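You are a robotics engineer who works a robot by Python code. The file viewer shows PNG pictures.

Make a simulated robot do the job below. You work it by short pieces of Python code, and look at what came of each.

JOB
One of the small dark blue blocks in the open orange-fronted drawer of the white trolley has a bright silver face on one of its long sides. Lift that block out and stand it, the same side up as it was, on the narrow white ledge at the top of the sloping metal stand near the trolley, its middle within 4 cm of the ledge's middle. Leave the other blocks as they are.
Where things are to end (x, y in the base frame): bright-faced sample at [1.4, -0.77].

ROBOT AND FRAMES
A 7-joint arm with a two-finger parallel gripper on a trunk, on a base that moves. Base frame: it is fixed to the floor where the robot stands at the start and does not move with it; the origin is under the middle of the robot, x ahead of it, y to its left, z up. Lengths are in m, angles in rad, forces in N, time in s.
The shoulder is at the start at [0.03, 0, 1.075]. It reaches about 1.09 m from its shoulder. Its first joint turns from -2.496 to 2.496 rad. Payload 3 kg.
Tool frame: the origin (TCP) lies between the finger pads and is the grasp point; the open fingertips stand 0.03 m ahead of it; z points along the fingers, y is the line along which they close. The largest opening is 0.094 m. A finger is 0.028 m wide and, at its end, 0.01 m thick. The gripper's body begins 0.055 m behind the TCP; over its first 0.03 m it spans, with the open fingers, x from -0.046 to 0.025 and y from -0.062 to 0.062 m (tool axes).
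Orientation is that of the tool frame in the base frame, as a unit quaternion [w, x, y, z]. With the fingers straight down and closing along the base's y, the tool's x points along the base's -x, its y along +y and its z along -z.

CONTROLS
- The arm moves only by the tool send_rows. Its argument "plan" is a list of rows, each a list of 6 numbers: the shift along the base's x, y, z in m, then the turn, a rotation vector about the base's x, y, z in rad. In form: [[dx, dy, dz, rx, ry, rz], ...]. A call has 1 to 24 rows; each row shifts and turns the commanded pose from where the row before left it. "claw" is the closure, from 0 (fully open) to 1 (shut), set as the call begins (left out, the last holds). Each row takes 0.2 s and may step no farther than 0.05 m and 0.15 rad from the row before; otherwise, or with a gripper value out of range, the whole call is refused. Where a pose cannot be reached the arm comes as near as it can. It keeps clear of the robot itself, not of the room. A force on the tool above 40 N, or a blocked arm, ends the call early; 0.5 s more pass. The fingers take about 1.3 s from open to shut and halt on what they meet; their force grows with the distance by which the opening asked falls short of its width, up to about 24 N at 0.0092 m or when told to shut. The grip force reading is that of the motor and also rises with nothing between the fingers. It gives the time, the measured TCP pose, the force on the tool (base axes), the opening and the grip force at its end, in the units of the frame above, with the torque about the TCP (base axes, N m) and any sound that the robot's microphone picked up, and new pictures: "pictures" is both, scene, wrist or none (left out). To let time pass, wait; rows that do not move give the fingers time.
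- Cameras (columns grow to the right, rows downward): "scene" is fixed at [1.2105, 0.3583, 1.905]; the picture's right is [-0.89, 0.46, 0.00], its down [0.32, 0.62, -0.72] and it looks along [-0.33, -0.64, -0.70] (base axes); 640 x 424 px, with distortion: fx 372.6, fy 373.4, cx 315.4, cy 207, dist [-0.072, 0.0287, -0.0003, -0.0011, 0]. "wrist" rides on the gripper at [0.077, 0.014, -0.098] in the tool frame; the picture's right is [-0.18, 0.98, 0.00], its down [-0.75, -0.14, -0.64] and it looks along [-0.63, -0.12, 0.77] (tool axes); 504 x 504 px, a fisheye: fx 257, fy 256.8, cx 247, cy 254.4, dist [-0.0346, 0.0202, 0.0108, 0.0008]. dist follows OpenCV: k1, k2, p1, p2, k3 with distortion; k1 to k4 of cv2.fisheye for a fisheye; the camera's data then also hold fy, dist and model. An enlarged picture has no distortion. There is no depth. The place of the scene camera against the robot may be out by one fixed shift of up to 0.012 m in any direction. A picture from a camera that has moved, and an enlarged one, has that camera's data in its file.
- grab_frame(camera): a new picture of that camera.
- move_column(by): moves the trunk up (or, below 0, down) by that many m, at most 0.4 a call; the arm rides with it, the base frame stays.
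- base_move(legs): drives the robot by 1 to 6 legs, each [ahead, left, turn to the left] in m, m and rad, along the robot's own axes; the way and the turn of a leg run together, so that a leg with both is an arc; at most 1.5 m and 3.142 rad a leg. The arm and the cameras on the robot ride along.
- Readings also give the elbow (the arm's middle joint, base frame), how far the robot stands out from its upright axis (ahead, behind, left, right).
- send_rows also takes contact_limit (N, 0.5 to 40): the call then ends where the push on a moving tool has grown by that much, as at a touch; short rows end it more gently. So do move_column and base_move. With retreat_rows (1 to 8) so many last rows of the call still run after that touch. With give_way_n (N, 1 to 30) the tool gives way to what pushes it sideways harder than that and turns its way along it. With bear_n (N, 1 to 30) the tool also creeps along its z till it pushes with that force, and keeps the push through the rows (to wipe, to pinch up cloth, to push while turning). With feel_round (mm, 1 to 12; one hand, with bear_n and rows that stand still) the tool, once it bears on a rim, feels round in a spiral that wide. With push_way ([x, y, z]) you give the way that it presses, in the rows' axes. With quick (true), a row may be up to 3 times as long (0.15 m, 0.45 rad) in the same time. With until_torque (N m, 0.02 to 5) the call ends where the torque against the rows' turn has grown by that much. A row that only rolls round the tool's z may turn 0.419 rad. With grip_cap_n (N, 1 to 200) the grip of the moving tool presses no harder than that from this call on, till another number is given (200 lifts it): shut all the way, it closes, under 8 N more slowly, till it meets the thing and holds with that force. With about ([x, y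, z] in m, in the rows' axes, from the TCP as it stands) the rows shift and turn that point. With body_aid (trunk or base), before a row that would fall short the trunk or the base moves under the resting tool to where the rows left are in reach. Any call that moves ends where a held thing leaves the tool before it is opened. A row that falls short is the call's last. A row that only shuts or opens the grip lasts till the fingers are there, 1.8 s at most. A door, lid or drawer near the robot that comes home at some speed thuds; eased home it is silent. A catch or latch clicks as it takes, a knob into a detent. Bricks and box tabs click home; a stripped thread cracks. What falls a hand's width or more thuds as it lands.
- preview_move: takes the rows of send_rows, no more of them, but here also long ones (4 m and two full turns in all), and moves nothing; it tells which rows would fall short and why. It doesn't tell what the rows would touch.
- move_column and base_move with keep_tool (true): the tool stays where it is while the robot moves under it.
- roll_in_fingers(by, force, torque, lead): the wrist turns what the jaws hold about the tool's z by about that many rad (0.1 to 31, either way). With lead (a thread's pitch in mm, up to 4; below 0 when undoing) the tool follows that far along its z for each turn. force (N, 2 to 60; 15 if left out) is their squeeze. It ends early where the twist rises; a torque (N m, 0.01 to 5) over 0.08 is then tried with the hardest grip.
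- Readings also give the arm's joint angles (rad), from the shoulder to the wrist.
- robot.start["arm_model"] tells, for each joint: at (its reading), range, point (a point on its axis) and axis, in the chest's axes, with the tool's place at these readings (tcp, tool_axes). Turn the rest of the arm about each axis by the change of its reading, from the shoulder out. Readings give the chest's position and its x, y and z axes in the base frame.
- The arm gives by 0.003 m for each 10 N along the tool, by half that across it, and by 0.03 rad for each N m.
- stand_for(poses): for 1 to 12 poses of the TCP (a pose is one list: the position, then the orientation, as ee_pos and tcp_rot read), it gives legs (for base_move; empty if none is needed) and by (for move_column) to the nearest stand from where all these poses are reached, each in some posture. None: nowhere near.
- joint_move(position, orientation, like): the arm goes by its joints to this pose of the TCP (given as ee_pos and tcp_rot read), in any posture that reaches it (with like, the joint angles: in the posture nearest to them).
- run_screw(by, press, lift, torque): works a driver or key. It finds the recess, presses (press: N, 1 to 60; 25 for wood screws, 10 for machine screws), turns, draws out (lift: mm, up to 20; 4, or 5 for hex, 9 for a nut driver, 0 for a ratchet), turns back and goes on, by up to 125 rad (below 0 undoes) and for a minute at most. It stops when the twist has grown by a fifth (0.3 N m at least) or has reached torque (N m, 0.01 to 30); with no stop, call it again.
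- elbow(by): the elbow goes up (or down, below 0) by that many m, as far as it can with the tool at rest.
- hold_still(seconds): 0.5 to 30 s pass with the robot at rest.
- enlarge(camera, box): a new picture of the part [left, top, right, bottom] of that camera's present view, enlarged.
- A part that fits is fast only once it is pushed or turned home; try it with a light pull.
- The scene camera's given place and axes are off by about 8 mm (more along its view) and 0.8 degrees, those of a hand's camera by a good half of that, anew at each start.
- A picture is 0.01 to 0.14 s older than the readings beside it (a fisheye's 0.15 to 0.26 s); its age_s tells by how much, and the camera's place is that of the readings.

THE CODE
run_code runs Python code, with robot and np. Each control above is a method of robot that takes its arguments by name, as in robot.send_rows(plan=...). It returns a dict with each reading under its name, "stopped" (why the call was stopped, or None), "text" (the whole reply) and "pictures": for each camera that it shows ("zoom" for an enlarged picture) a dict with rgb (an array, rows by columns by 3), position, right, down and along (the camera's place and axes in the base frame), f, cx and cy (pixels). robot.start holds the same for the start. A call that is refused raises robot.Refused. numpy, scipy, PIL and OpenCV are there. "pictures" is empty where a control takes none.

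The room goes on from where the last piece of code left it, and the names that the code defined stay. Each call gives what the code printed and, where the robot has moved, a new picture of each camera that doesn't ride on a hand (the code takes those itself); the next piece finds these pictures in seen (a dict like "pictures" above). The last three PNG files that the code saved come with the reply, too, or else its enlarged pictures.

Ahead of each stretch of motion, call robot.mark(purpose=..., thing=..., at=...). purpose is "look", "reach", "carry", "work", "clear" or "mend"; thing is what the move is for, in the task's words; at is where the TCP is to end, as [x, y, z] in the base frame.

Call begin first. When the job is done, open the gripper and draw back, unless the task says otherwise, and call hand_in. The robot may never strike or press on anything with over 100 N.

Request:
begin()

```text
The code runs in /workdir/runs/start0.
time: 0.0
ee_pos: [0.4943, -0.2788, 1.2164]
tcp_rot: [0.001, -0.004, 1.0, -0.001]
wrist_force: [0.0, 0.6, 0.2]
moment: [0.0, -0.02, -0.01]
grip_width: 0.094
grip_force: 0.0
joint angles: [0.234, 0.147, 0.271, 0.314, -0.485, 0.459, -0.401]
elbow: [0.2683, -0.1973, 1.5404]
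trunk travel left (down, up): [-0.167, 0.223]
robot x, y, heading: [0.003, 0.001, -0.0]
stands out: [0.56, 0.265, 0.235, 0.341]
chest position: [0.0235, -0.0024, 1.1619]
chest axes: [[0.9998, 0.0, -0.0208], [0.0, 1.0, 0.0011], [0.0208, -0.0011, 0.9998]]
at 0 s; pictures: scene
```

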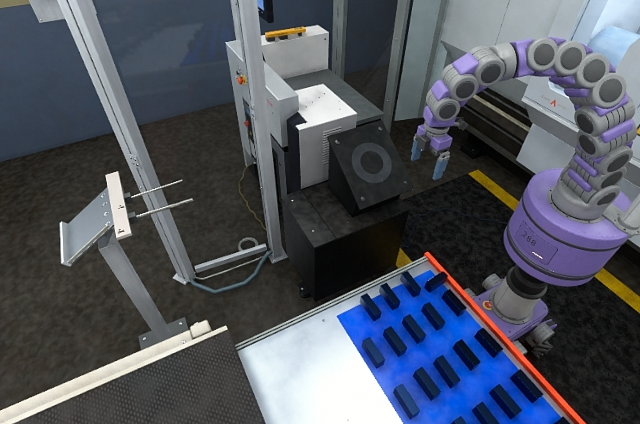

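```python
from PIL import Image
import cv2, json
print({k:(v if k not in('pictures',) else list(v.keys())) for k,v in robot.start.items()})
s=robot.grab_frame(camera='scene'); w=robot.grab_frame(camera='wrist')
for k,v in s['pictures']['scene'].items():
    if k!='rgb': print(k,v)
for k,v in w['pictures']['wrist'].items():
    if k!='rgb': print(k,v)
Image.fromarray(s['pictures']['scene']['rgb']).resize((1280,848),Image.LANCZOS).save('s0.png')
Image.fromarray(w['pictures']['wrist']['rgb']).resize((1008,1008),Image.LANCZOS).save('w0.png')
z=robot.enlarge(camera='scene',box=[330,240,600,424])
Image.fromarray(z['pictures']['zoom']['rgb']).save('z0.png')
for k,v in z['pictures']['zoom'].items():
    if k!='rgb': print(k,v)
print(z['pictures']['zoom']['rgb'].shape)
```

```text
{'stopped': None, 'text': 'time: 0.0\nee_pos: [0.4943, -0.2788, 1.2164]\ntcp_rot: [0.001, -0.004, 1.0, -0.001]\nwrist_force: [0.0, 0.6, 0.2]\nmoment: [0.0, -0.02, -0.01]\ngrip_width: 0.094\ngrip_force: 0.0\njoint angles: [0.234, 0.147, 0.271, 0.314, -0.485, 0.459, -0.401]\nelbow: [0.2683, -0.1973, 1.5404]\ntrunk travel left (down, up): [-0.167, 0.223]\nrobot x, y, heading: [0.003, 0.001, -0.0]\nstands out: [0.56, 0.265, 0.235, 0.341]\nchest position: [0.0235, -0.0024, 1.1619]\nchest axes: [[0.9998, 0.0, -0.0208], [0.0, 1.0, 0.0011], [0.0208, -0.0011, 0.9998]]', 'time': 0.0, 'ee_pos': [0.4943, -0.2788, 1.2164], 'tcp_rot': [0.001, -0.004, 1.0, -0.001], 'wrist_force': [0.0, 0.6, 0.2], 'moment': [0.0, -0.02, -0.01], 'grip_width': 0.094, 'grip_force': 0.0, 'joint angles': [0.234, 0.147, 0.271, 0.314, -0.485, 0.459, -0.401], 'elbow': [0.2683, -0.1973, 1.5404], 'trunk travel left (down, up)': [-0.167, 0.223], 'robot x, y, heading': [0.003, 0.001, -0.0], 'stands out': [0.56, 0.265, 0.235, 0.341], 'chest position':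 [0.0235, -0.0024, 1.1619], 'chest axes': [[0.9998, 0.0, -0.0208], [0.0, 1.0, 0.0011], [0.0208, -0.0011, 0.9998]], 'pictures': ['scene', 'wrist'], 'arm_model': {'at': [0.23318, 0.14696, 0.27, 0.31468, -0.48538, 0.45989, -0.40195], 'range': [[-2.46091, 2.46091], [-0.41888, 0.64577], [-0.62832, 0.62832], [-0.29671, 0.64577], [-2.86234, 2.86234], [-0.68068, 0.68068], [-3.00197, 3.00197]], 'point': [[0.0077, 0.0012, -0.0878], [0.0321, -0.0054, 0.1305], [0.0809, -0.0362, 0.2526], [0.2348, -0.1938, 0.3833], [0.2971, -0.2196, 0.3732], [0.4352, -0.2757, 0.2654], [0.4378, -0.2759, 0.2055]], 'axis': [[0.0208, -0.0011, -0.9998], [0.6932, 2.9188, 0.0111], [1.7772, -0.419, -0.8161], [1.6077, 3.137, 1.8905], [0.9135, -0.3787, -0.1484], [1.1541, 2.7688, 0.0384], [0.044, -0.0045, -0.999]], 'slides': [False, False, False, False, False, False, False], 'tcp': [0.4437, -0.2765, 0.0706], 'tool_axes': [[-0.999, -0.0069, -0.044], [-0.0067, 1.0, -0.0048], [0.044, -0.0045, -0.999]]}}
position [1.2105 0.3583 1.905 ]
right [-0.887   0.4617  0.    ]
down [ 0.3216  0.6178 -0.7176]
along [-0.3313 -0.6366 -0.6964]
f 372.6
cx 315.4
cy 207.0
fy 373.4
dist [-0.072   0.0287 -0.0003 -0.0011  0.    ]
model radial
age_s 0.029
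position [ 0.4176 -0.2661  1.3152]
right [ 0.1772  0.9841 -0.0019]
down [ 0.7534 -0.1344  0.6436]
along [ 0.6331 -0.1155 -0.7653]
f 257.0
cx 247.0
cy 254.4
fy 256.8
dist [-0.0346  0.0202  0.0108  0.0008]
model fisheye
age_s 0.239
position [1.2105 0.3583 1.905 ]
right [-0.887   0.4617  0.    ]
down [ 0.3216  0.6178 -0.7176]
along [-0.3313 -0.6366 -0.6964]
f 811.3
cx -21.1
cy -71.9
age_s 0.029
(422, 640, 3)
at 0 s; pictures: s0.png, w0.png, z0.png
```

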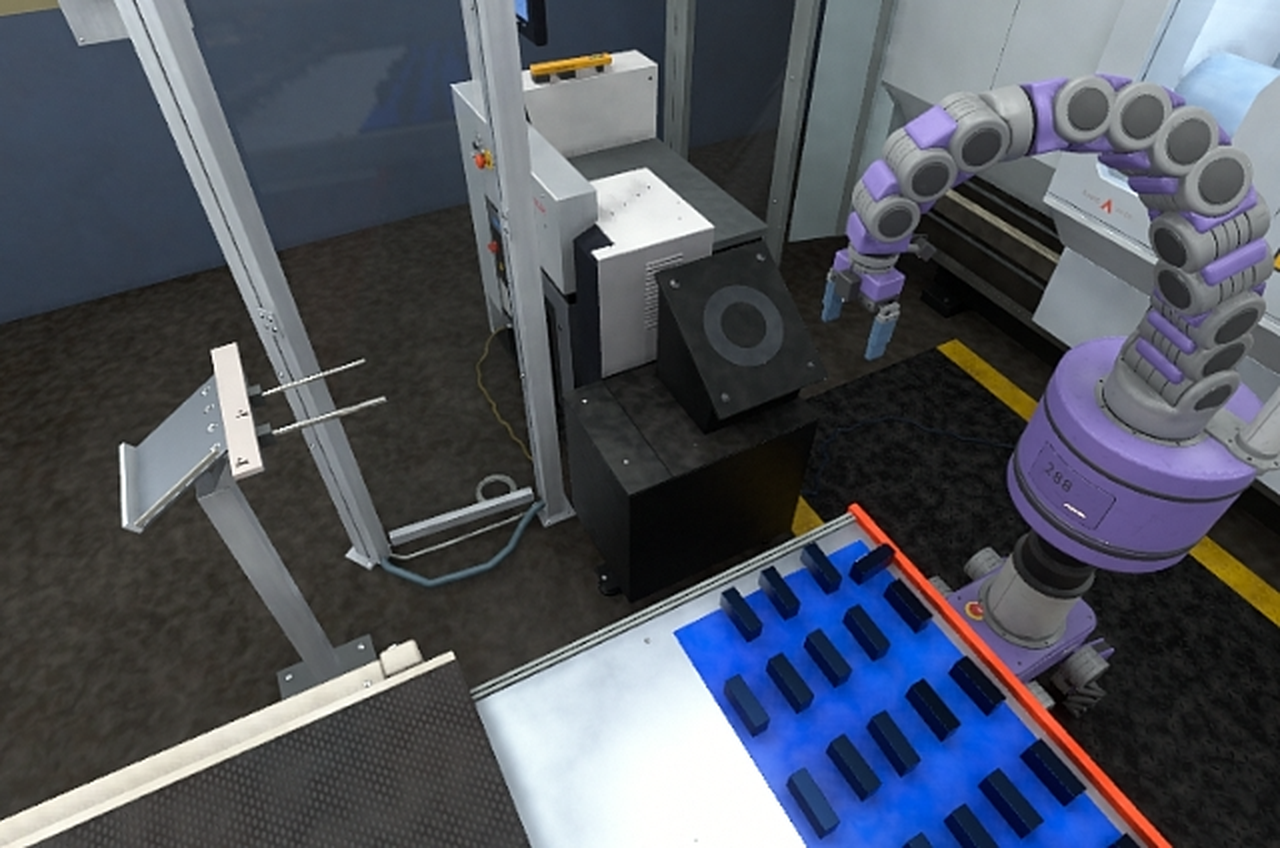

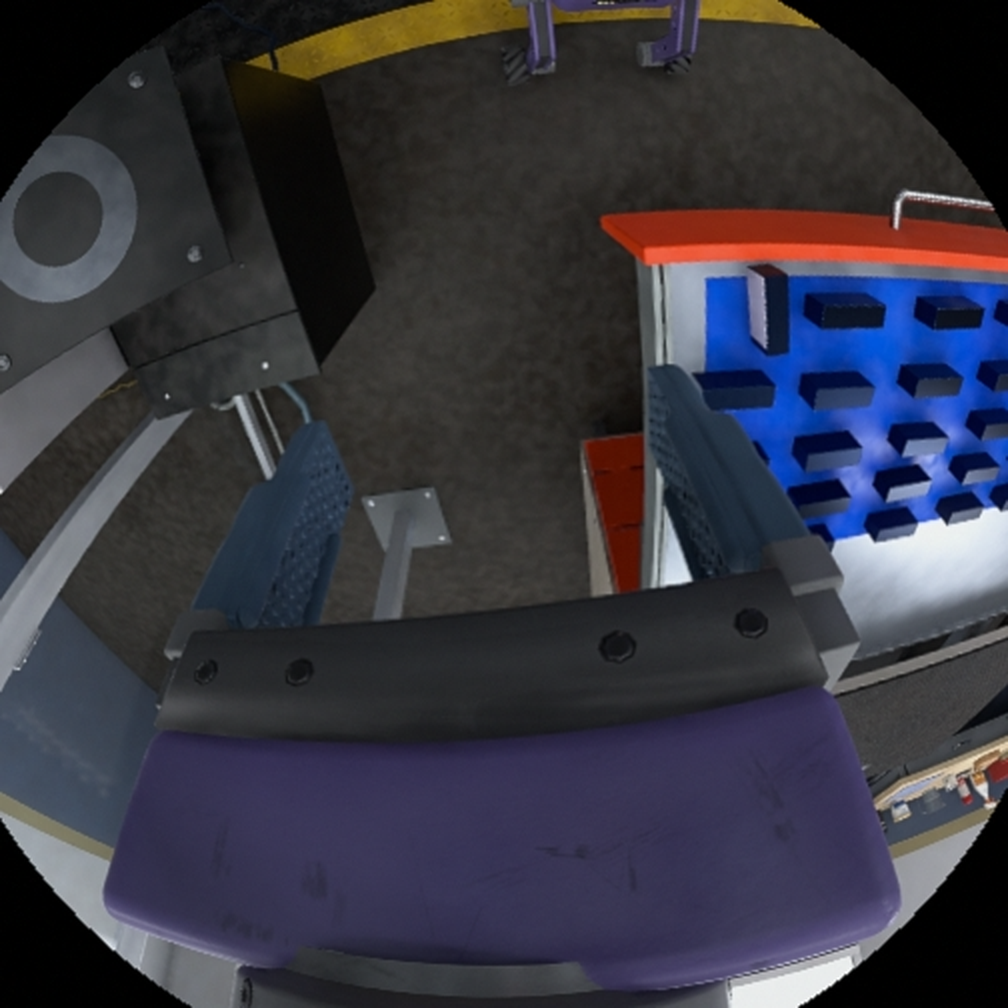

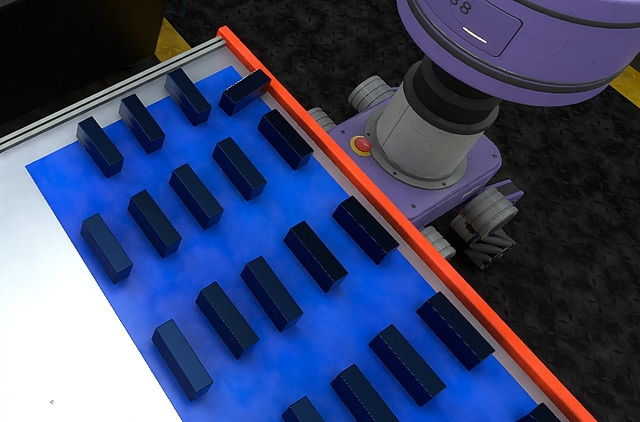

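```python
S0=s['pictures']['scene']; W0=w['pictures']['wrist']
def zoom(cam,box,name):
    z=robot.enlarge(camera=cam,box=box)['pictures']['zoom']
    Image.fromarray(z['rgb']).save(name)
    print(name,z['rgb'].shape,{k:v for k,v in z.items() if k!='rgb'})
    return z
ZW=zoom('wrist',[345,110,435,200],'zw.png')
ZS=zoom('scene',[390,245,485,308],'zs.png')
ZL=zoom('scene',[45,160,205,275],'zl.png')
```

```text
zw.png (504, 504, 3) {'position': array([ 0.4176, -0.2661,  1.3152]), 'right': array([ 0.1772,  0.9841, -0.0019]), 'down': array([ 0.7534, -0.1344,  0.6436]), 'along': array([ 0.6331, -0.1155, -0.7653]), 'f': 773.1, 'cx': -317.3, 'cy': 655.5, 'age_s': 0.239}
zs.png (422, 640, 3) {'position': array([1.2105, 0.3583, 1.905 ]), 'right': array([-0.887 ,  0.4617,  0.    ]), 'down': array([ 0.3216,  0.6178, -0.7176]), 'along': array([-0.3313, -0.6366, -0.6964]), 'f': 2427.9, 'cx': -488.0, 'cy': -248.0, 'age_s': 0.029}
zl.png (422, 640, 3) {'position': array([1.2105, 0.3583, 1.905 ]), 'right': array([-0.887 ,  0.4617,  0.    ]), 'down': array([ 0.3216,  0.6178, -0.7176]), 'along': array([-0.3313, -0.6366, -0.6964]), 'f': 1328.9, 'cx': 1015.1, 'cy': 172.3, 'age_s': 0.029}
at 0 s; pictures: zw.png, zs.png, zl.png
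```

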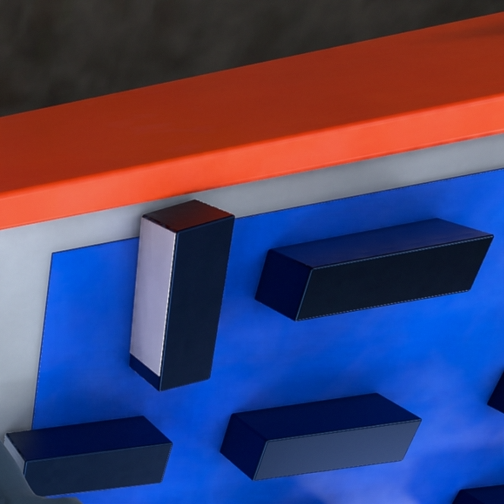

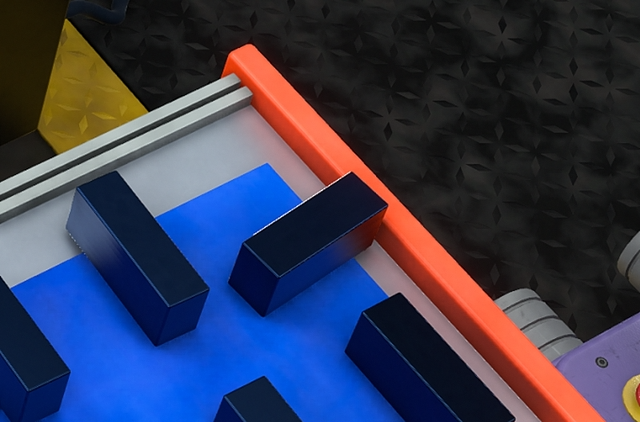

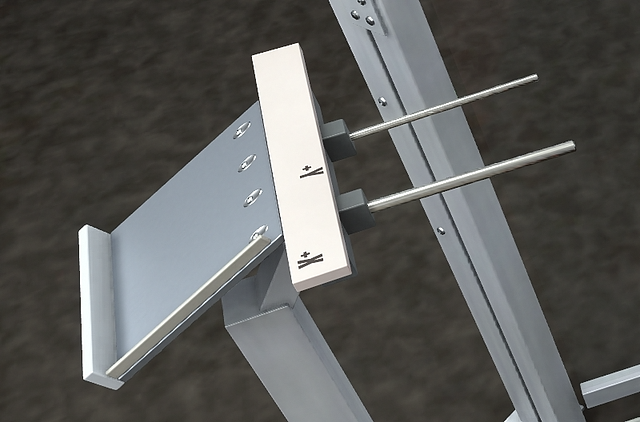

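```python
def ray(c,u,v):
    fy=c.get('fy',c['f'])
    if 'dist' in c:
        K=np.array([[c['f'],0,c['cx']],[0,fy,c['cy']],[0,0,1.]])
        p=np.array([[[u,v]]],float)
        if c['model']=='fisheye': x,y=cv2.fisheye.undistortPoints(p,K,np.array(c['dist'],float))[0,0]
        else: x,y=cv2.undistortPoints(p,K,np.array(c['dist'],float))[0,0]
    else: x,y=(u-c['cx'])/c['f'],(v-c['cy'])/fy
    d=x*np.array(c['right'])+y*np.array(c['down'])+np.array(c['along'])
    return np.array(c['position'],float),d/np.linalg.norm(d)
def tri(*rs):
    A=np.zeros((3,3));b=np.zeros(3)
    for o,d in rs:
        M=np.eye(3)-np.outer(d,d);A+=M;b+=M@o
    p=np.linalg.solve(A,b)
    return p,[float(np.linalg.norm(np.cross(p-o,d))) for o,d in rs]
def onz(c,u,v,z):
    o,d=ray(c,u,v);return o+d*(z-o[2])/d[2]
def proj(c,p):
    q=np.array(p)-c['position'];x,y,z=q@c['right'],q@c['down'],q@c['along']
    fy=c.get('fy',c['f'])
    if 'dist' in c:
        K=np.array([[c['f'],0,c['cx']],[0,fy,c['cy']],[0,0,1.]])
        P=np.array([[[x,y,z]]],float)
        if c['model']=='fisheye': return cv2.fisheye.projectPoints(P,np.zeros(3),np.zeros(3),K,np.array(c['dist'],float))[0][0,0]
        return cv2.projectPoints(P,np.zeros(3),np.zeros(3),K,np.array(c['dist'],float))[0][0,0]
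    return np.array([c['cx']+c['f']*x/z,c['cy']+fy*y/z])
np.set_printoptions(precision=4,suppress=True)
prs={'n-':((176,232),(352,172)),'n+':((235,216),(388,204)),'f+':((209,379),(278,277)),'f-':((160,390),(243,242)),'f-bot':((130,366),(229,283)),
'mat':((51,253),(268,163)),'nb1 n-':((313,268),(399,292)),'nb1 f-':((297,320),(362,312)),'nb1 f- bot':((255,298),(345,351)),
'nb2 n+':((172,442),(209,289)),'nb2 f+':((161,482),(169,305)),'nb2 n-':((25,461),(117,170))}
for k,(a,b) in prs.items(): print(k,*tri(ray(ZW,*a),ray(ZS,*b)))
for z in (0.8,0.85,0.9,0.95,1.0):
    P=[onz(ZL,*p,z) for p in [(252,56),(299,43),(351,273),(296,291)]]
    print(z,np.mean(P,0),P)
```

```text
n- [ 0.5285 -0.0735  0.9457] [0.0011838838489236071, 0.0011838838489235464]
n+ [ 0.5263 -0.0509  0.9464] [0.001278702737338072, 0.0012787027373381056]
f+ [ 0.5986 -0.0435  0.9448] [0.0016395509321094767, 0.0016395509321094797]
f- [ 0.6002 -0.0659  0.9449] [0.002006368353638874, 0.0020063683536389017]
f-bot [ 0.6004 -0.0655  0.9115] [0.0018133896043989483, 0.0018133896043989722]
mat [ 0.5377 -0.1122  0.9117] [0.0015027250313201877, 0.0015027250313202419]
nb1 n- [ 0.5545 -0.0113  0.9452] [0.0016537351234034926, 0.0016537351234034321]
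nb1 f- [ 0.5768 -0.011   0.9449] [0.0016881371613340665, 0.0016881371613340617]
nb1 f- bot [ 0.5764 -0.0113  0.9114] [0.0016157769672797261, 0.0016157769672796244]
nb2 n+ [ 0.6303 -0.0534  0.9435] [0.001991695919158955, 0.0019916959191590812]
nb2 f+ [ 0.6525 -0.0546  0.9442] [0.002137651206827135, 0.0021376512068271465]
nb2 n- [ 0.6273 -0.1263  0.9447] [0.002019024947472491, 0.0020190249474724927]
0.8 [ 1.4413 -1.0791  0.8   ] [array([ 1.4719, -1.3086,  0.8   ]), array([ 1.414 , -1.3091,  0.8   ]), array([ 1.4112, -0.8493,  0.8   ]), array([ 1.4683, -0.8495,  0.8   ])]
0.85 [ 1.4309 -1.0141  0.85  ] [array([ 1.4601, -1.2332,  0.85  ]), array([ 1.4048, -1.2337,  0.85  ]), array([ 1.4021, -0.7947,  0.85  ]), array([ 1.4566, -0.7949,  0.85  ])]
0.9 [ 1.4204 -0.9491  0.9   ] [array([ 1.4483, -1.1578,  0.9   ]), array([ 1.3956, -1.1582,  0.9   ]), array([ 1.393, -0.74 ,  0.9  ]), array([ 1.4449, -0.7402,  0.9   ])]
0.95 [ 1.41  -0.884  0.95 ] [array([ 1.4364, -1.0823,  0.95  ]), array([ 1.3864, -1.0828,  0.95  ]), array([ 1.3839, -0.6854,  0.95  ]), array([ 1.4333, -0.6856,  0.95  ])]
1.0 [ 1.3996 -0.819   1.    ] [array([ 1.4246, -1.0069,  1.    ]), array([ 1.3772, -1.0073,  1.    ]), array([ 1.3748, -0.6308,  1.    ]), array([ 1.4216, -0.6309,  1.    ])]
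at 0 s; pictures: none, as the robot has not moved
```

```python
ZA=zoom('scene',[250,110,450,310],'za.png')
ZB=zoom('wrist',[0,10,240,250],'zb.png')
ZC=zoom('wrist',[150,170,350,330],'zc.png')
```

```text
za.png (422, 640, 3) {'position': array([1.2105, 0.3583, 1.905 ]), 'right': array([-0.887 ,  0.4617,  0.    ]), 'down': array([ 0.3216,  0.6178, -0.7176]), 'along': array([-0.3313, -0.6366, -0.6964]), 'f': 777.2, 'cx': 246.0, 'cy': 204.6, 'age_s': 0.029}
zb.png (504, 504, 3) {'position': array([ 0.4176, -0.2661,  1.3152]), 'right': array([ 0.1772,  0.9841, -0.0019]), 'down': array([ 0.7534, -0.1344,  0.6436]), 'along': array([ 0.6331, -0.1155, -0.7653]), 'f': 236.9, 'cx': 507.9, 'cy': 507.9, 'age_s': 0.239}
zc.png (504, 504, 3) {'position': array([ 0.4176, -0.2661,  1.3152]), 'right': array([ 0.1772,  0.9841, -0.0019]), 'down': array([ 0.7534, -0.1344,  0.6436]), 'along': array([ 0.6331, -0.1155, -0.7653]), 'f': 585.1, 'cx': 243.4, 'cy': 263.8, 'age_s': 0.239}
at 0 s; pictures: za.png, zb.png, zc.png
```

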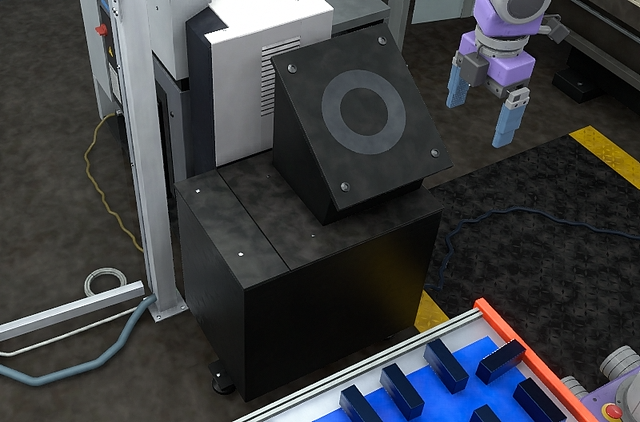

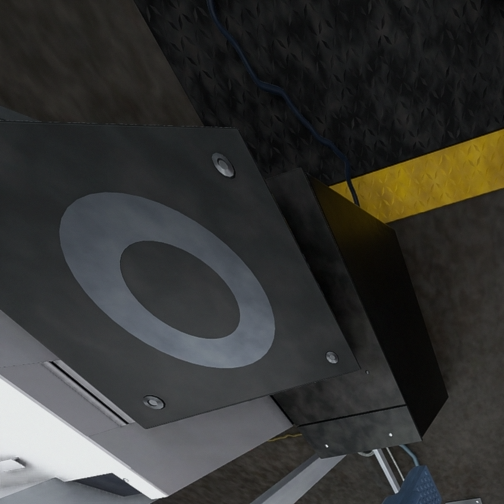

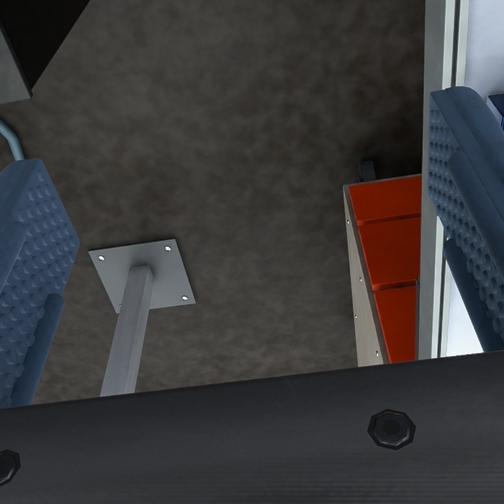

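```python
T=lambda c1,a,c2,b: tri(ray(c1,*a),ray(c2,*b))
for k,a,b in [('ped top far+y',(245,289),(421,441)),('ped top near+y',(442,208),(302,168)),('ped bot far+y',(246,401),(448,397)),('screw',(241,254),(390,434)),('screw2',(198,190),(327,445)),
 ('plate far low',(337,210),(359,370)),('plate near low',(452,166),(237,129)),('plate far hi',(272,57),(146,428)),('bolt',(345,187),(333,358)),('bolt',(435,153),(223,165)),('bolt',(292,68),(153,402))]:
    print(k,*T(ZA,a,ZB,b))
print('drawer corner',*T(ZS,(250,44),W0,(641/2,247/2)))
print('drawer corner low',onz(W0,601/2,217/2,0.8),onz(W0,601/2,217/2,0.85))
for p in [(89,251),(175,239),(195,303)]: print('foot',onz(ZC,*p,0.005))
for p in [(278/2,672/2),(370/2,635/2)]: print('foot s',onz(S0,*p,0.005))
print('footbolts',*T(ZC,(101,258),S0,(289/2,677/2)),*T(ZC,(167,248),S0,(361/2,647/2)))
print('trolley',onz(ZC,343,185,0.1),onz(ZC,366,165,0.0))
for z in (0.95,1.0,1.05):print('trolley top corner',onz(S0,454/2,654/2,z),onz(S0,415/2,642/2,z),onz(S0,0,820/2,z), 'rail',onz(S0,472/2,690/2,z))
print('post',onz(S0,555/2,520/2,0),onz(S0,365/2,565/2,0))
print('base',onz(W0,515/2,80/2,0.03),onz(W0,680/2,72/2,0.03))
from scipy.spatial.transform import Rotation as R
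def quat(Rm):
    q=R.from_matrix(Rm).as_quat();return [q[3],q[0],q[1],q[2]]
def rot(q): return R.from_quat([q[1],q[2],q[3],q[0]]).as_matrix()
DOWN=np.diag([-1.,1,-1])
def Rz(a): return R.from_rotvec([0,0,a]).as_matrix()
for yaw in (0,-90,90):
    r=robot.stand_for(poses=[[1.39,-0.77,1.07]+quat(Rz(np.radians(yaw))@DOWN),[1.39,-0.77,1.17]+quat(Rz(np.radians(yaw))@DOWN)])
    print(yaw,r['text'])
```

```text
ped top far+y [ 0.7006 -0.618   0.5693] [0.006005327062966336, 0.006005327062966251]
ped top near+y [ 0.1598 -0.6124  0.5814] [0.008655219400555175, 0.008655219400555195]
ped bot far+y [ 0.6921 -0.6202  0.0978] [0.010624052998125218, 0.010624052998125348]
screw [ 0.6609 -0.7115  0.5691] [0.0088404377157285, 0.008840437715728889]
screw2 [ 0.6597 -0.948   0.5681] [0.013160027905482296, 0.013160027905482454]
plate far low [ 0.465  -0.6295  0.697 ] [0.006656435137703978, 0.00665643513770396]
plate near low [ 0.1608 -0.6156  0.7157] [0.006438318531752073, 0.006438318531752062]
plate far hi [ 0.4625 -0.9484  0.9018] [0.009792644357086131, 0.009792644357086301]
bolt [ 0.4325 -0.6521  0.7322] [0.007944461720274975, 0.007944461720274822]
bolt [ 0.1931 -0.6457  0.7439] [0.006629723626210114, 0.006629723626210425]
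bolt [ 0.4292 -0.9122  0.8834] [0.009764328371937572, 0.009764328371937452]
drawer corner [ 0.5047 -0.1695  0.9239] [0.0015189568297474935, 0.0015189568297477361]
drawer corner low [ 0.4958 -0.1751  0.8   ] [ 0.4882 -0.1839  0.85  ]
foot [ 1.3762 -0.8923  0.005 ]
foot [ 1.3774 -0.6379  0.005 ]
foot [ 1.6314 -0.6397  0.005 ]
foot s [ 1.6325 -0.9252  0.005 ]
foot s [ 1.3766 -0.9231  0.005 ]
footbolts [ 1.6511 -1.0389 -0.2801] [0.03997433736034746, 0.03997433736034738] [ 1.3522 -0.6967  0.1667] [0.08571591462699282, 0.0857159146269929]
trolley [ 1.2186 -0.1661  0.1   ] [ 1.2344 -0.0955  0.    ]
trolley top corner [ 1.1958 -0.2032  0.95  ] [ 1.2394 -0.246   0.95  ] [ 1.7595 -0.2412  0.95  ] rail [ 1.1909 -0.1414  0.95  ]
trolley top corner [ 1.1966 -0.1738  1.    ] [ 1.2379 -0.2143  1.    ] [ 1.7308 -0.2098  1.    ] rail [ 1.1919 -0.1153  1.    ]
trolley top corner [ 1.1974 -0.1444  1.05  ] [ 1.2364 -0.1827  1.05  ] [ 1.702  -0.1784  1.05  ] rail [ 1.193  -0.0891  1.05  ]
post [ 0.7448 -1.0631  0.    ] [ 1.3328 -1.1706 -0.    ]
base [ 0.2412 -0.1886  0.03  ] [0.2487 0.2016 0.03  ]
0 legs: [[0.825, -0.375, 0.0]]
by: 0.1
-90 legs: [[0.825, -0.375, 0.0]]
by: 0.1
90 legs: [[0.825, -0.375, 0.0]]
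by: 0.1
at 0 s; pictures: scene
```

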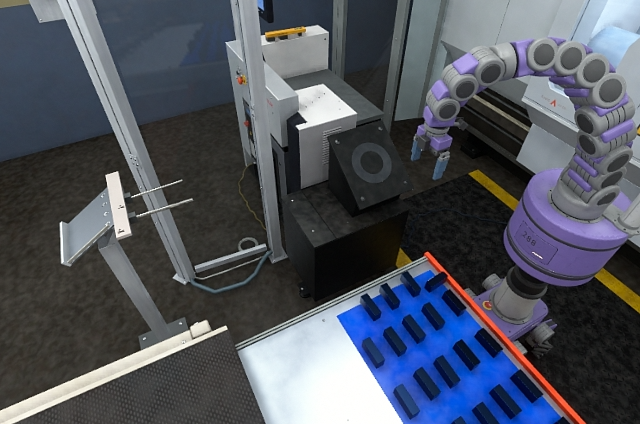

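```python
ZR=zoom('scene',[440,150,640,370],'zr.png')
ZR2=zoom('scene',[450,255,600,365],'zr2.png')
ZR3=zoom('wrist',[235,0,365,70],'zr3.png')
```

```text
zr.png (422, 640, 3) {'position': array([1.2105, 0.3583, 1.905 ]), 'right': array([-0.887 ,  0.4617,  0.    ]), 'down': array([ 0.3216,  0.6178, -0.7176]), 'along': array([-0.3313, -0.6366, -0.6964]), 'f': 684.5, 'cx': 2.3, 'cy': 108.8, 'age_s': 0.029}
zr2.png (422, 640, 3) {'position': array([1.2105, 0.3583, 1.905 ]), 'right': array([-0.887 ,  0.4617,  0.    ]), 'down': array([ 0.3216,  0.6178, -0.7176]), 'along': array([-0.3313, -0.6366, -0.6964]), 'f': 1353.7, 'cx': -467.7, 'cy': -176.0, 'age_s': 0.029}
zr3.png (504, 504, 3) {'position': array([ 0.4176, -0.2661,  1.3152]), 'right': array([ 0.1772,  0.9841, -0.0019]), 'down': array([ 0.7534, -0.1344,  0.6436]), 'along': array([ 0.6331, -0.1155, -0.7653]), 'f': 580.4, 'cx': 41.8, 'cy': 1008.2, 'age_s': 0.239}
at 0 s; pictures: zr.png, zr2.png, zr3.png
```

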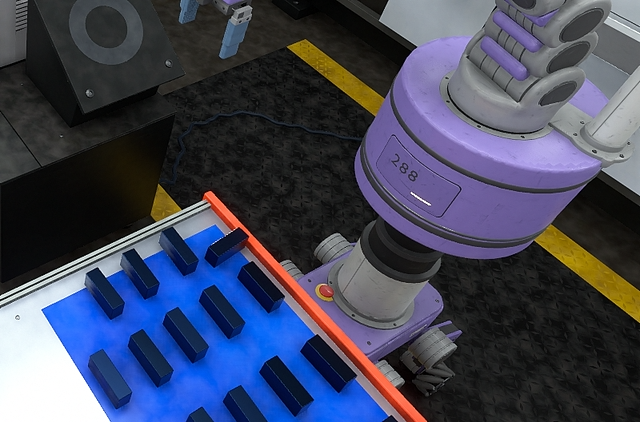

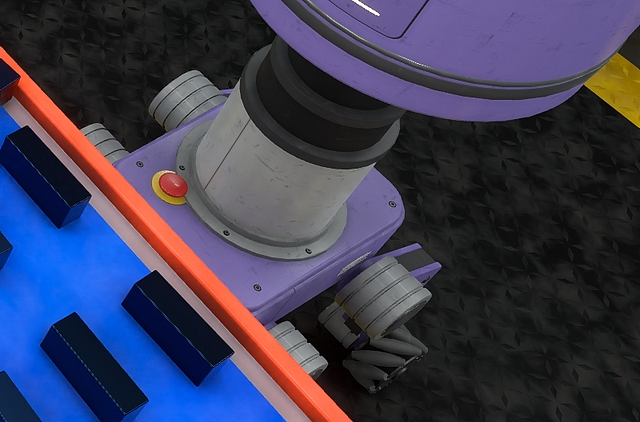

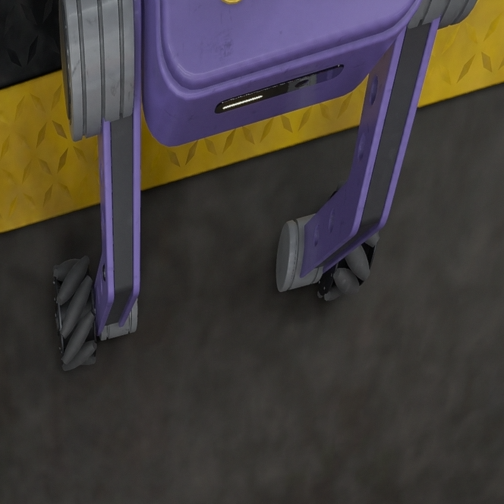

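```python
from scipy.optimize import least_squares
def fitc(c,pts,z0,cy=0.0,cx=None):
    def f(p):
        P=np.array([onz(c,u,v,p[0]) for u,v in pts])
        return np.hypot(P[:,0]-(p[2] if cx is None else cx),P[:,1]-cy)-p[1]
    r=least_squares(f,[z0,0.2,0.0]);return r.x,np.abs(r.fun).max()
low=[(355,168),(360,190),(380,216),(410,238),(445,253),(480,258),(510,254),(530,243)]
band1=[(361,150),(364,172),(385,200),(420,226),(460,241),(500,243),(525,236)]
band2=[(392,95),(396,118),(420,150),(460,175),(500,188),(545,191),(580,184)]
for n,p in (('low',low),('b1',band1),('b2',band2)):
    print(n,fitc(ZR,p,0.9),fitc(ZR,p,0.9,cx=0.02))
for p in [(54,270),(63,368),(379,240),(370,280)]: print('wheel',onz(ZR3,*p,0.05),onz(ZR3,*p,0.0),onz(ZR3,*p,0.1))
for z in (0.25,0.3,0.35,0.4): print('hip',onz(ZR3,63,70,z),onz(ZR2,430,295,z),onz(ZR2,150,108,z),onz(ZR2,85,127,z))
print('estop',*T(ZR2,(171,187),ZR3,(232,-8)))
ZM=zoom('scene',[520,20,640,260],'zm.png')
ZD=zoom('wrist',[285,90,365,170],'zd.png')
ZE=zoom('scene',[150,290,300,390],'ze.png')
```

```text
low (array([0.8619, 0.1608, 0.0558]), np.float64(0.0018430834727774237)) (array([0.8265, 0.1605, 0.    ]), np.float64(0.011242661054828684))
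b1 (array([0.9083, 0.1546, 0.0709]), np.float64(0.0013414292381878912)) (array([0.8698, 0.1622, 0.    ]), np.float64(0.014824455917586965))
b2 (array([1.0445, 0.1569, 0.059 ]), np.float64(0.00370358170611107)) (array([1.0189, 0.1624, 0.    ]), np.float64(0.012604357045850612))
wheel [ 0.1609 -0.2053  0.05  ] [ 0.1507 -0.2029  0.    ] [ 0.171  -0.2077  0.1   ]
wheel [ 0.2534 -0.2072  0.05  ] [ 0.2469 -0.2049  0.    ] [ 0.2599 -0.2095  0.1   ]
wheel [0.2134 0.2297 0.05  ] [0.2054 0.2493 0.    ] [0.2215 0.2101 0.1   ]
wheel [0.2472 0.2239 0.05  ] [0.2405 0.2433 0.    ] [0.2539 0.2046 0.1   ]
hip [ 0.0765 -0.1849  0.25  ] [-0.2023  0.1563  0.25  ] [-0.0959 -0.2207  0.25  ] [ 0.0104 -0.24    0.25  ]
hip [ 0.0925 -0.1887  0.3   ] [-0.1596  0.1624  0.3   ] [-0.0565 -0.2032  0.3   ] [ 0.0466 -0.2219  0.3   ]
hip [ 0.1085 -0.1925  0.35  ] [-0.1169  0.1685  0.35  ] [-0.017  -0.1857  0.35  ] [ 0.0829 -0.2038  0.35  ]
hip [ 0.1245 -0.1963  0.4   ] [-0.0742  0.1746  0.4   ] [ 0.0225 -0.1682  0.4   ] [ 0.1192 -0.1858  0.4   ]
estop [ 0.125  -0.0597  0.4448] [0.004573465685462386, 0.0045734656854622135]
zm.png (422, 640, 3) {'position': array([1.2105, 0.3583, 1.905 ]), 'right': array([-0.887 ,  0.4617,  0.    ]), 'down': array([ 0.3216,  0.6178, -0.7176]), 'along': array([-0.3313, -0.6366, -0.6964]), 'f': 627.4, 'cx': 55.5, 'cy': 329.1, 'age_s': 0.029}
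zd.png (504, 504, 3) {'position': array([ 0.4176, -0.2661,  1.3152]), 'right': array([ 0.1772,  0.9841, -0.0019]), 'down': array([ 0.7534, -0.1344,  0.6436]), 'along': array([ 0.6331, -0.1155, -0.7653]), 'f': 1038.0, 'cx': -138.0, 'cy': 862.4, 'age_s': 0.239}
ze.png (422, 640, 3) {'position': array([1.2105, 0.3583, 1.905 ]), 'right': array([-0.887 ,  0.4617,  0.    ]), 'down': array([ 0.3216,  0.6178, -0.7176]), 'along': array([-0.3313, -0.6366, -0.6964]), 'f': 1506.6, 'cx': 694.2, 'cy': -336.2, 'age_s': 0.029}
at 0 s; pictures: zm.png, zd.png, ze.png
```

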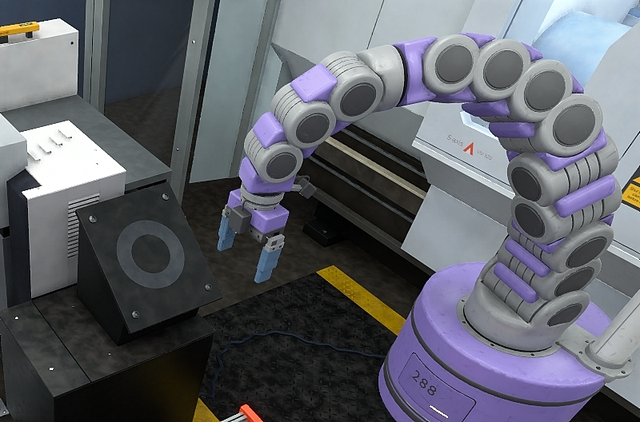

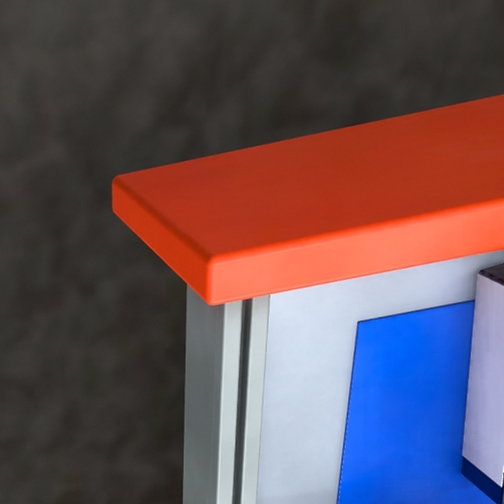

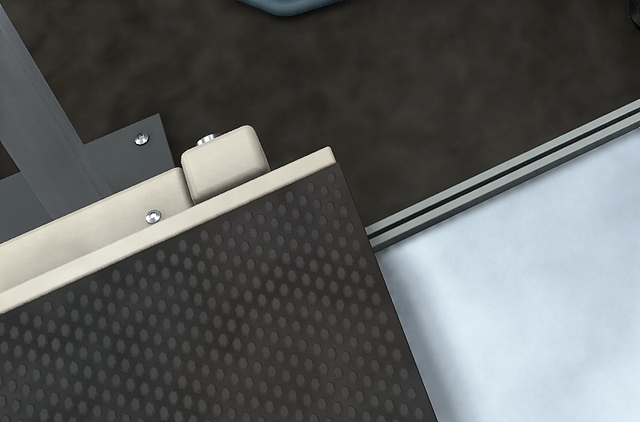

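```python
def ony(c,u,v,y):
    o,d=ray(c,u,v);return o+d*(y-o[1])/d[1]
for a,b in (((368,207),(575,146)),((349,137),(537,77))):
    for z in (1.0,1.03):
        p=onz(ZL,*a,z);print('rod',p,ony(ZL,*b,p[1]))
print('mast',onz(ZR,610,135,1.07),onz(ZR,610,135,1.04))
print('drawer front corners',*T(ZS,(250,44),ZD,(208,260)),*T(ZS,(229,53),ZD,(210,304)))
p,_=T(ZS,(250,44),ZD,(208,260)); print('bottom',ony(ZD,113,178,p[1]))
ee=np.array(robot.start['ee_pos']);Rc=rot(robot.start['tcp_rot'])
def prev(ps):
    rows=[];p0=ee;R0=Rc
    for p,Rm in ps:
        rows.append(list(np.array(p)-p0)+list(R.from_matrix(Rm@R0.T).as_rotvec()));p0=np.array(p);R0=Rm
    return robot.preview_move(plan=rows)['text']
Rg=Rz(np.radians(6))@DOWN
print(prev([([0.563,-0.058,1.04],Rg),([0.563,-0.058,0.95],Rg),([0.563,-0.058,1.05],Rg)]))
Rp=Rz(np.radians(-90))@DOWN
for bx,by,up in ((0.82,-0.335,0.17),(0.85,-0.335,0.17),(0.85,-0.335,0.2),(0.8,-0.335,0.2),(0.78,-0.335,0.17)):
    print(bx,by,up,prev([([0.563,-0.058,1.04],Rg),([1.39-bx,-0.77-by,1.2-up],Rp),([1.39-bx,-0.77-by,1.07-up],Rp)]))
```

```text
rod [ 1.3485 -0.7114  1.    ] [ 1.1519 -0.7114  0.9948]
rod [ 1.3439 -0.6759  1.03  ] [ 1.1539 -0.6759  1.025 ]
rod [ 1.3505 -0.8234  1.    ] [ 1.1613 -0.8234  1.0052]
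rod [ 1.3458 -0.7842  1.03  ] [ 1.163  -0.7842  1.035 ]
mast [-0.0658  0.1241  1.07  ] [-0.1117  0.1157  1.04  ]
drawer front corners [ 0.5059 -0.1682  0.9258] [0.001828769759948233, 0.001828769759948331] [ 0.5195 -0.1677  0.9265] [0.002382967937681156, 0.00238296793768108]
bottom [ 0.5007 -0.1682  0.7634]
every row is in reach
0.82 -0.335 0.17 every row is in reach
0.85 -0.335 0.17 every row is in reach
0.85 -0.335 0.2 every row is in reach
0.8 -0.335 0.2 every row is in reach
0.78 -0.335 0.17 every row is in reach
at 0 s; pictures: scene
```

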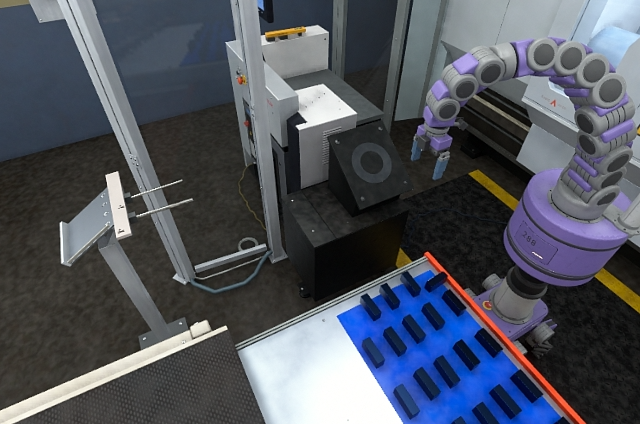

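```python
last=robot.start
def rows_to(p,Rm,n=None,via=None,step=0.035,astep=0.11):
    p0=np.array(last['ee_pos']);R0=rot(last['tcp_rot']);p=np.array(p,float)
    rv=R.from_matrix(Rm@R0.T).as_rotvec()
    c=(p0+p)/2 if via is None else np.array(via,float)
    tt=np.linspace(0,1,201)[:,None];C=(1-tt)**2*p0+2*tt*(1-tt)*c+tt**2*p
    L=np.r_[0,np.cumsum(np.linalg.norm(np.diff(C,axis=0),axis=1))]
    if n is None: n=int(max(2,np.ceil(max(L[-1]/step,np.linalg.norm(rv)/astep)*1.25)))
    u=np.linspace(0,1,n+1);s=0.5*u+0.5*(3*u**2-2*u**3)
    P=np.stack([np.interp(s*L[-1],L,C[:,i]) for i in range(3)],1)
    return [[float(x) for x in list(P[i+1]-P[i])+list(rv*(s[i+1]-s[i]))] for i in range(n)]
def send(rows,**k):
    global last
    last=robot.send_rows(plan=rows,**k);print(last['text']);return last
pre=[0.563,-0.0585,1.02]
robot.mark(purpose='reach',thing='dark blue block with the bright silver face',at=[0.563,-0.0585,0.949])
r=send(rows_to(pre,Rg,via=[0.555,-0.08,1.15]),claw=0.45)
W1=robot.grab_frame(camera='wrist')['pictures']['wrist']
Image.fromarray(W1['rgb']).resize((1008,1008),Image.LANCZOS).save('w1.png')
u,v=proj(W1,[0.563,-0.0585,0.935]);print(u,v)
Z1=zoom('wrist',[int(u-70),int(v-70),int(u+70),int(v+70)],'z1.png')
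Z1s=zoom('scene',[385,205,505,305],'z1s.png')
```

```text
time: 2.9
ee_pos: [0.5632, -0.0566, 1.02]
tcp_rot: [0.001, -0.054, 0.999, -0.002]
wrist_force: [-0.4, -0.5, 0.9]
moment: [-0.01, -0.03, 0.02]
grip_width: 0.0518
grip_force: 0.2
joint angles: [0.005, 0.234, 0.127, 0.421, -0.293, 0.244, -0.065]
elbow: [0.3976, -0.0611, 1.4421]
joints allow a turn about the tool's z of: [3.491, -2.967]
trunk travel left (down, up): [-0.167, 0.223]
robot x, y, heading: [0.003, 0.001, -0.0]
stands out: [0.615, 0.265, 0.235, 0.235]
chest position: [0.025, -0.0008, 1.1627]
chest axes: [[0.9998, 0.0, -0.0213], [0.0, 1.0, -0.0002], [0.0213, 0.0002, 0.9998]]
246.00830173429694 178.3475281950645
z1.png (504, 504, 3) {'position': array([ 0.4855, -0.0508,  1.1177]), 'right': array([ 0.0768,  0.9971, -0.0053]), 'down': array([ 0.7629, -0.0553,  0.6441]), 'along': array([ 0.642 , -0.0535, -0.7649]), 'f': 781.6, 'cx': 255.5, 'cy': 523.2, 'age_s': 0.232}
z1s.png (422, 640, 3) {'position': array([1.2105, 0.3583, 1.905 ]), 'right': array([-0.887 ,  0.4617,  0.    ]), 'down': array([ 0.3216,  0.6178, -0.7176]), 'along': array([-0.3313, -0.6366, -0.6964]), 'f': 1541.2, 'cx': -225.9, 'cy': 8.1, 'age_s': 0.022}
at 3 s; pictures: scene, w1.png, z1.png, z1s.png
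```

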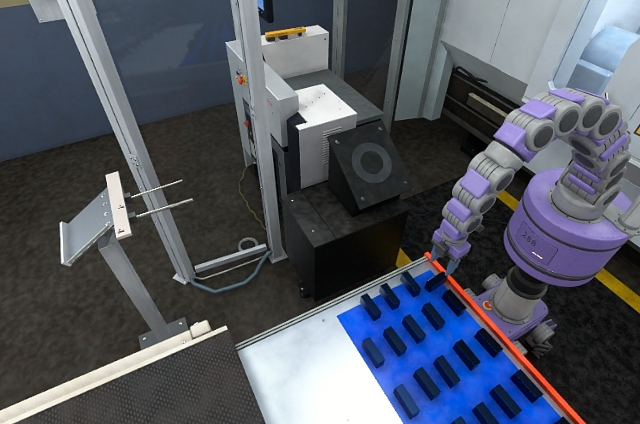

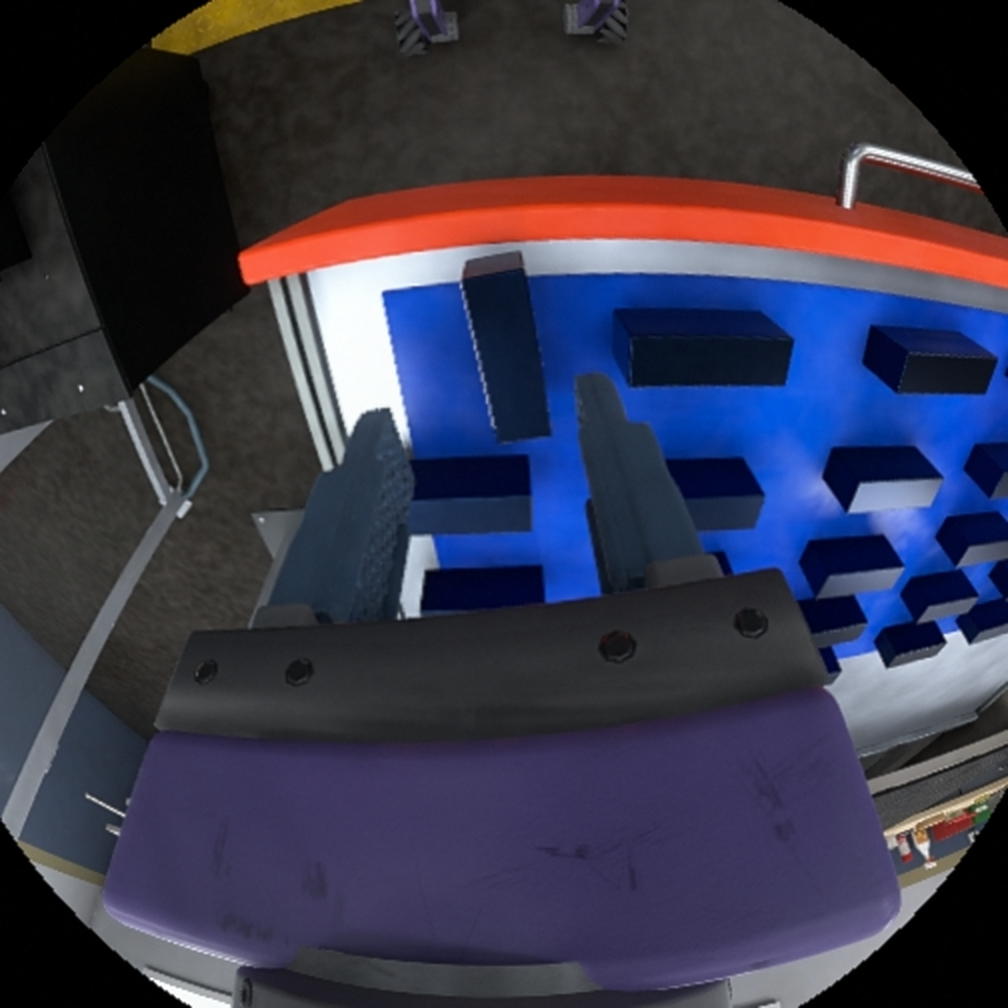

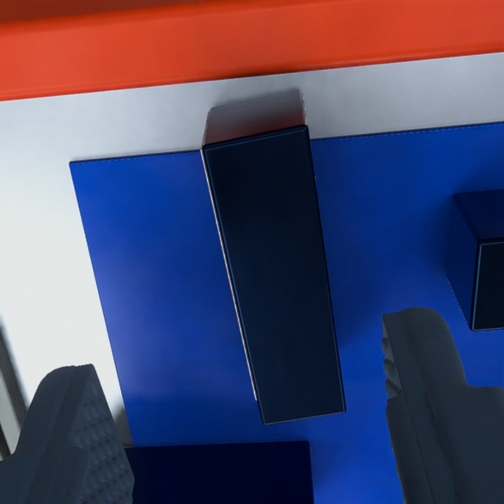

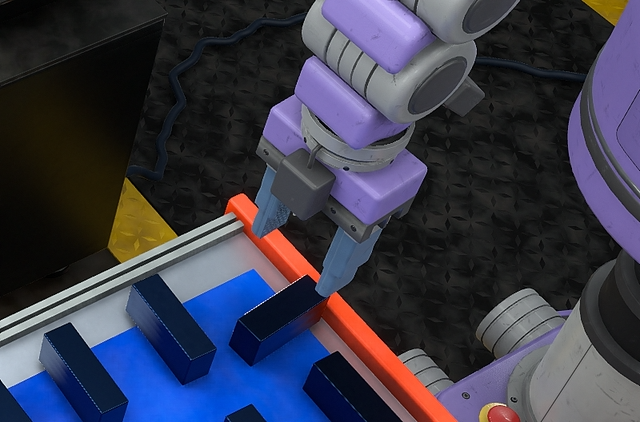

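```python
c1={'n-':(204,146),'n+':(307,125),'f+':(345,411),'f-':(264,424),'mat':(70,162),'nb1 n-':(478,240),'nb1 f-':(473,330)}
P={}
for k,a in c1.items():
    p,e=T(Z1,a,ZW,prs[k][0]);p3,e3=tri(ray(Z1,*a),ray(ZW,*prs[k][0]),ray(ZS,*prs[k][1]));P[k]=p
    print(k,p,np.round(e,4),p3,np.round(e3,4))
ctr=np.mean([P[k] for k in('n-','n+','f+','f-')],0);d=P['f+']+P['f-']-P['n+']-P['n-']
print(ctr,np.degrees(np.arctan2(d[1],d[0])),np.linalg.norm(d)/2)
# check of the hand camera against the fingertips
Rn=rot(last['tcp_rot']);e=np.array(last['ee_pos'])
im=Z1['rgb'].copy();im2=Z1s['rgb'].copy()
for sy in(-1,1):
    for x in(-0.014,0,0.014):
        for t in (0,0.01):
            q=e+Rn@np.array([x,sy*(0.0259+t),0.03])
            cv2.circle(im,tuple(int(round(a)) for a in proj(Z1,q)),2,(255,255,0),-1)
            cv2.circle(im2,tuple(int(round(a)) for a in proj(Z1s,q)),1,(255,255,0),-1)
Image.fromarray(im).resize((1008,1008)).save('a.png');Image.fromarray(im2).resize((1280,844)).save('b.png')
```

```text
n- [ 0.5312 -0.0666  0.9342] [0.0001 0.0001] [ 0.5289 -0.0705  0.9446] [0.0048 0.0015 0.0039]
n+ [ 0.5284 -0.0441  0.9365] [0. 0.] [ 0.5265 -0.0484  0.946 ] [0.004  0.0012 0.0034]
f+ [ 0.6022 -0.0359  0.9338] [0.0006 0.0006] [ 0.5979 -0.041   0.9432] [0.0047 0.0005 0.0043]
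f- [ 0.6041 -0.0585  0.9341] [0.0002 0.0002] [ 0.6    -0.063   0.9432] [0.0051 0.0003 0.0049]
mat [ 0.5413 -0.1056  0.8977] [0.0004 0.0004] [ 0.5385 -0.1087  0.9096] [0.0059 0.0016 0.005 ]
nb1 n- [ 0.5551 -0.0061  0.9394] [0.0005 0.0005] [ 0.5539 -0.0099  0.9448] [0.0028 0.0004 0.0031]
nb1 f- [ 0.5787 -0.0043  0.9369] [0.0005 0.0005] [ 0.5761 -0.0092  0.9443] [0.0034 0.0001 0.0035]
[ 0.5665 -0.0513  0.9347] 6.327532077570358 0.07381339739859394
at 3 s; pictures: a.png, b.png
```

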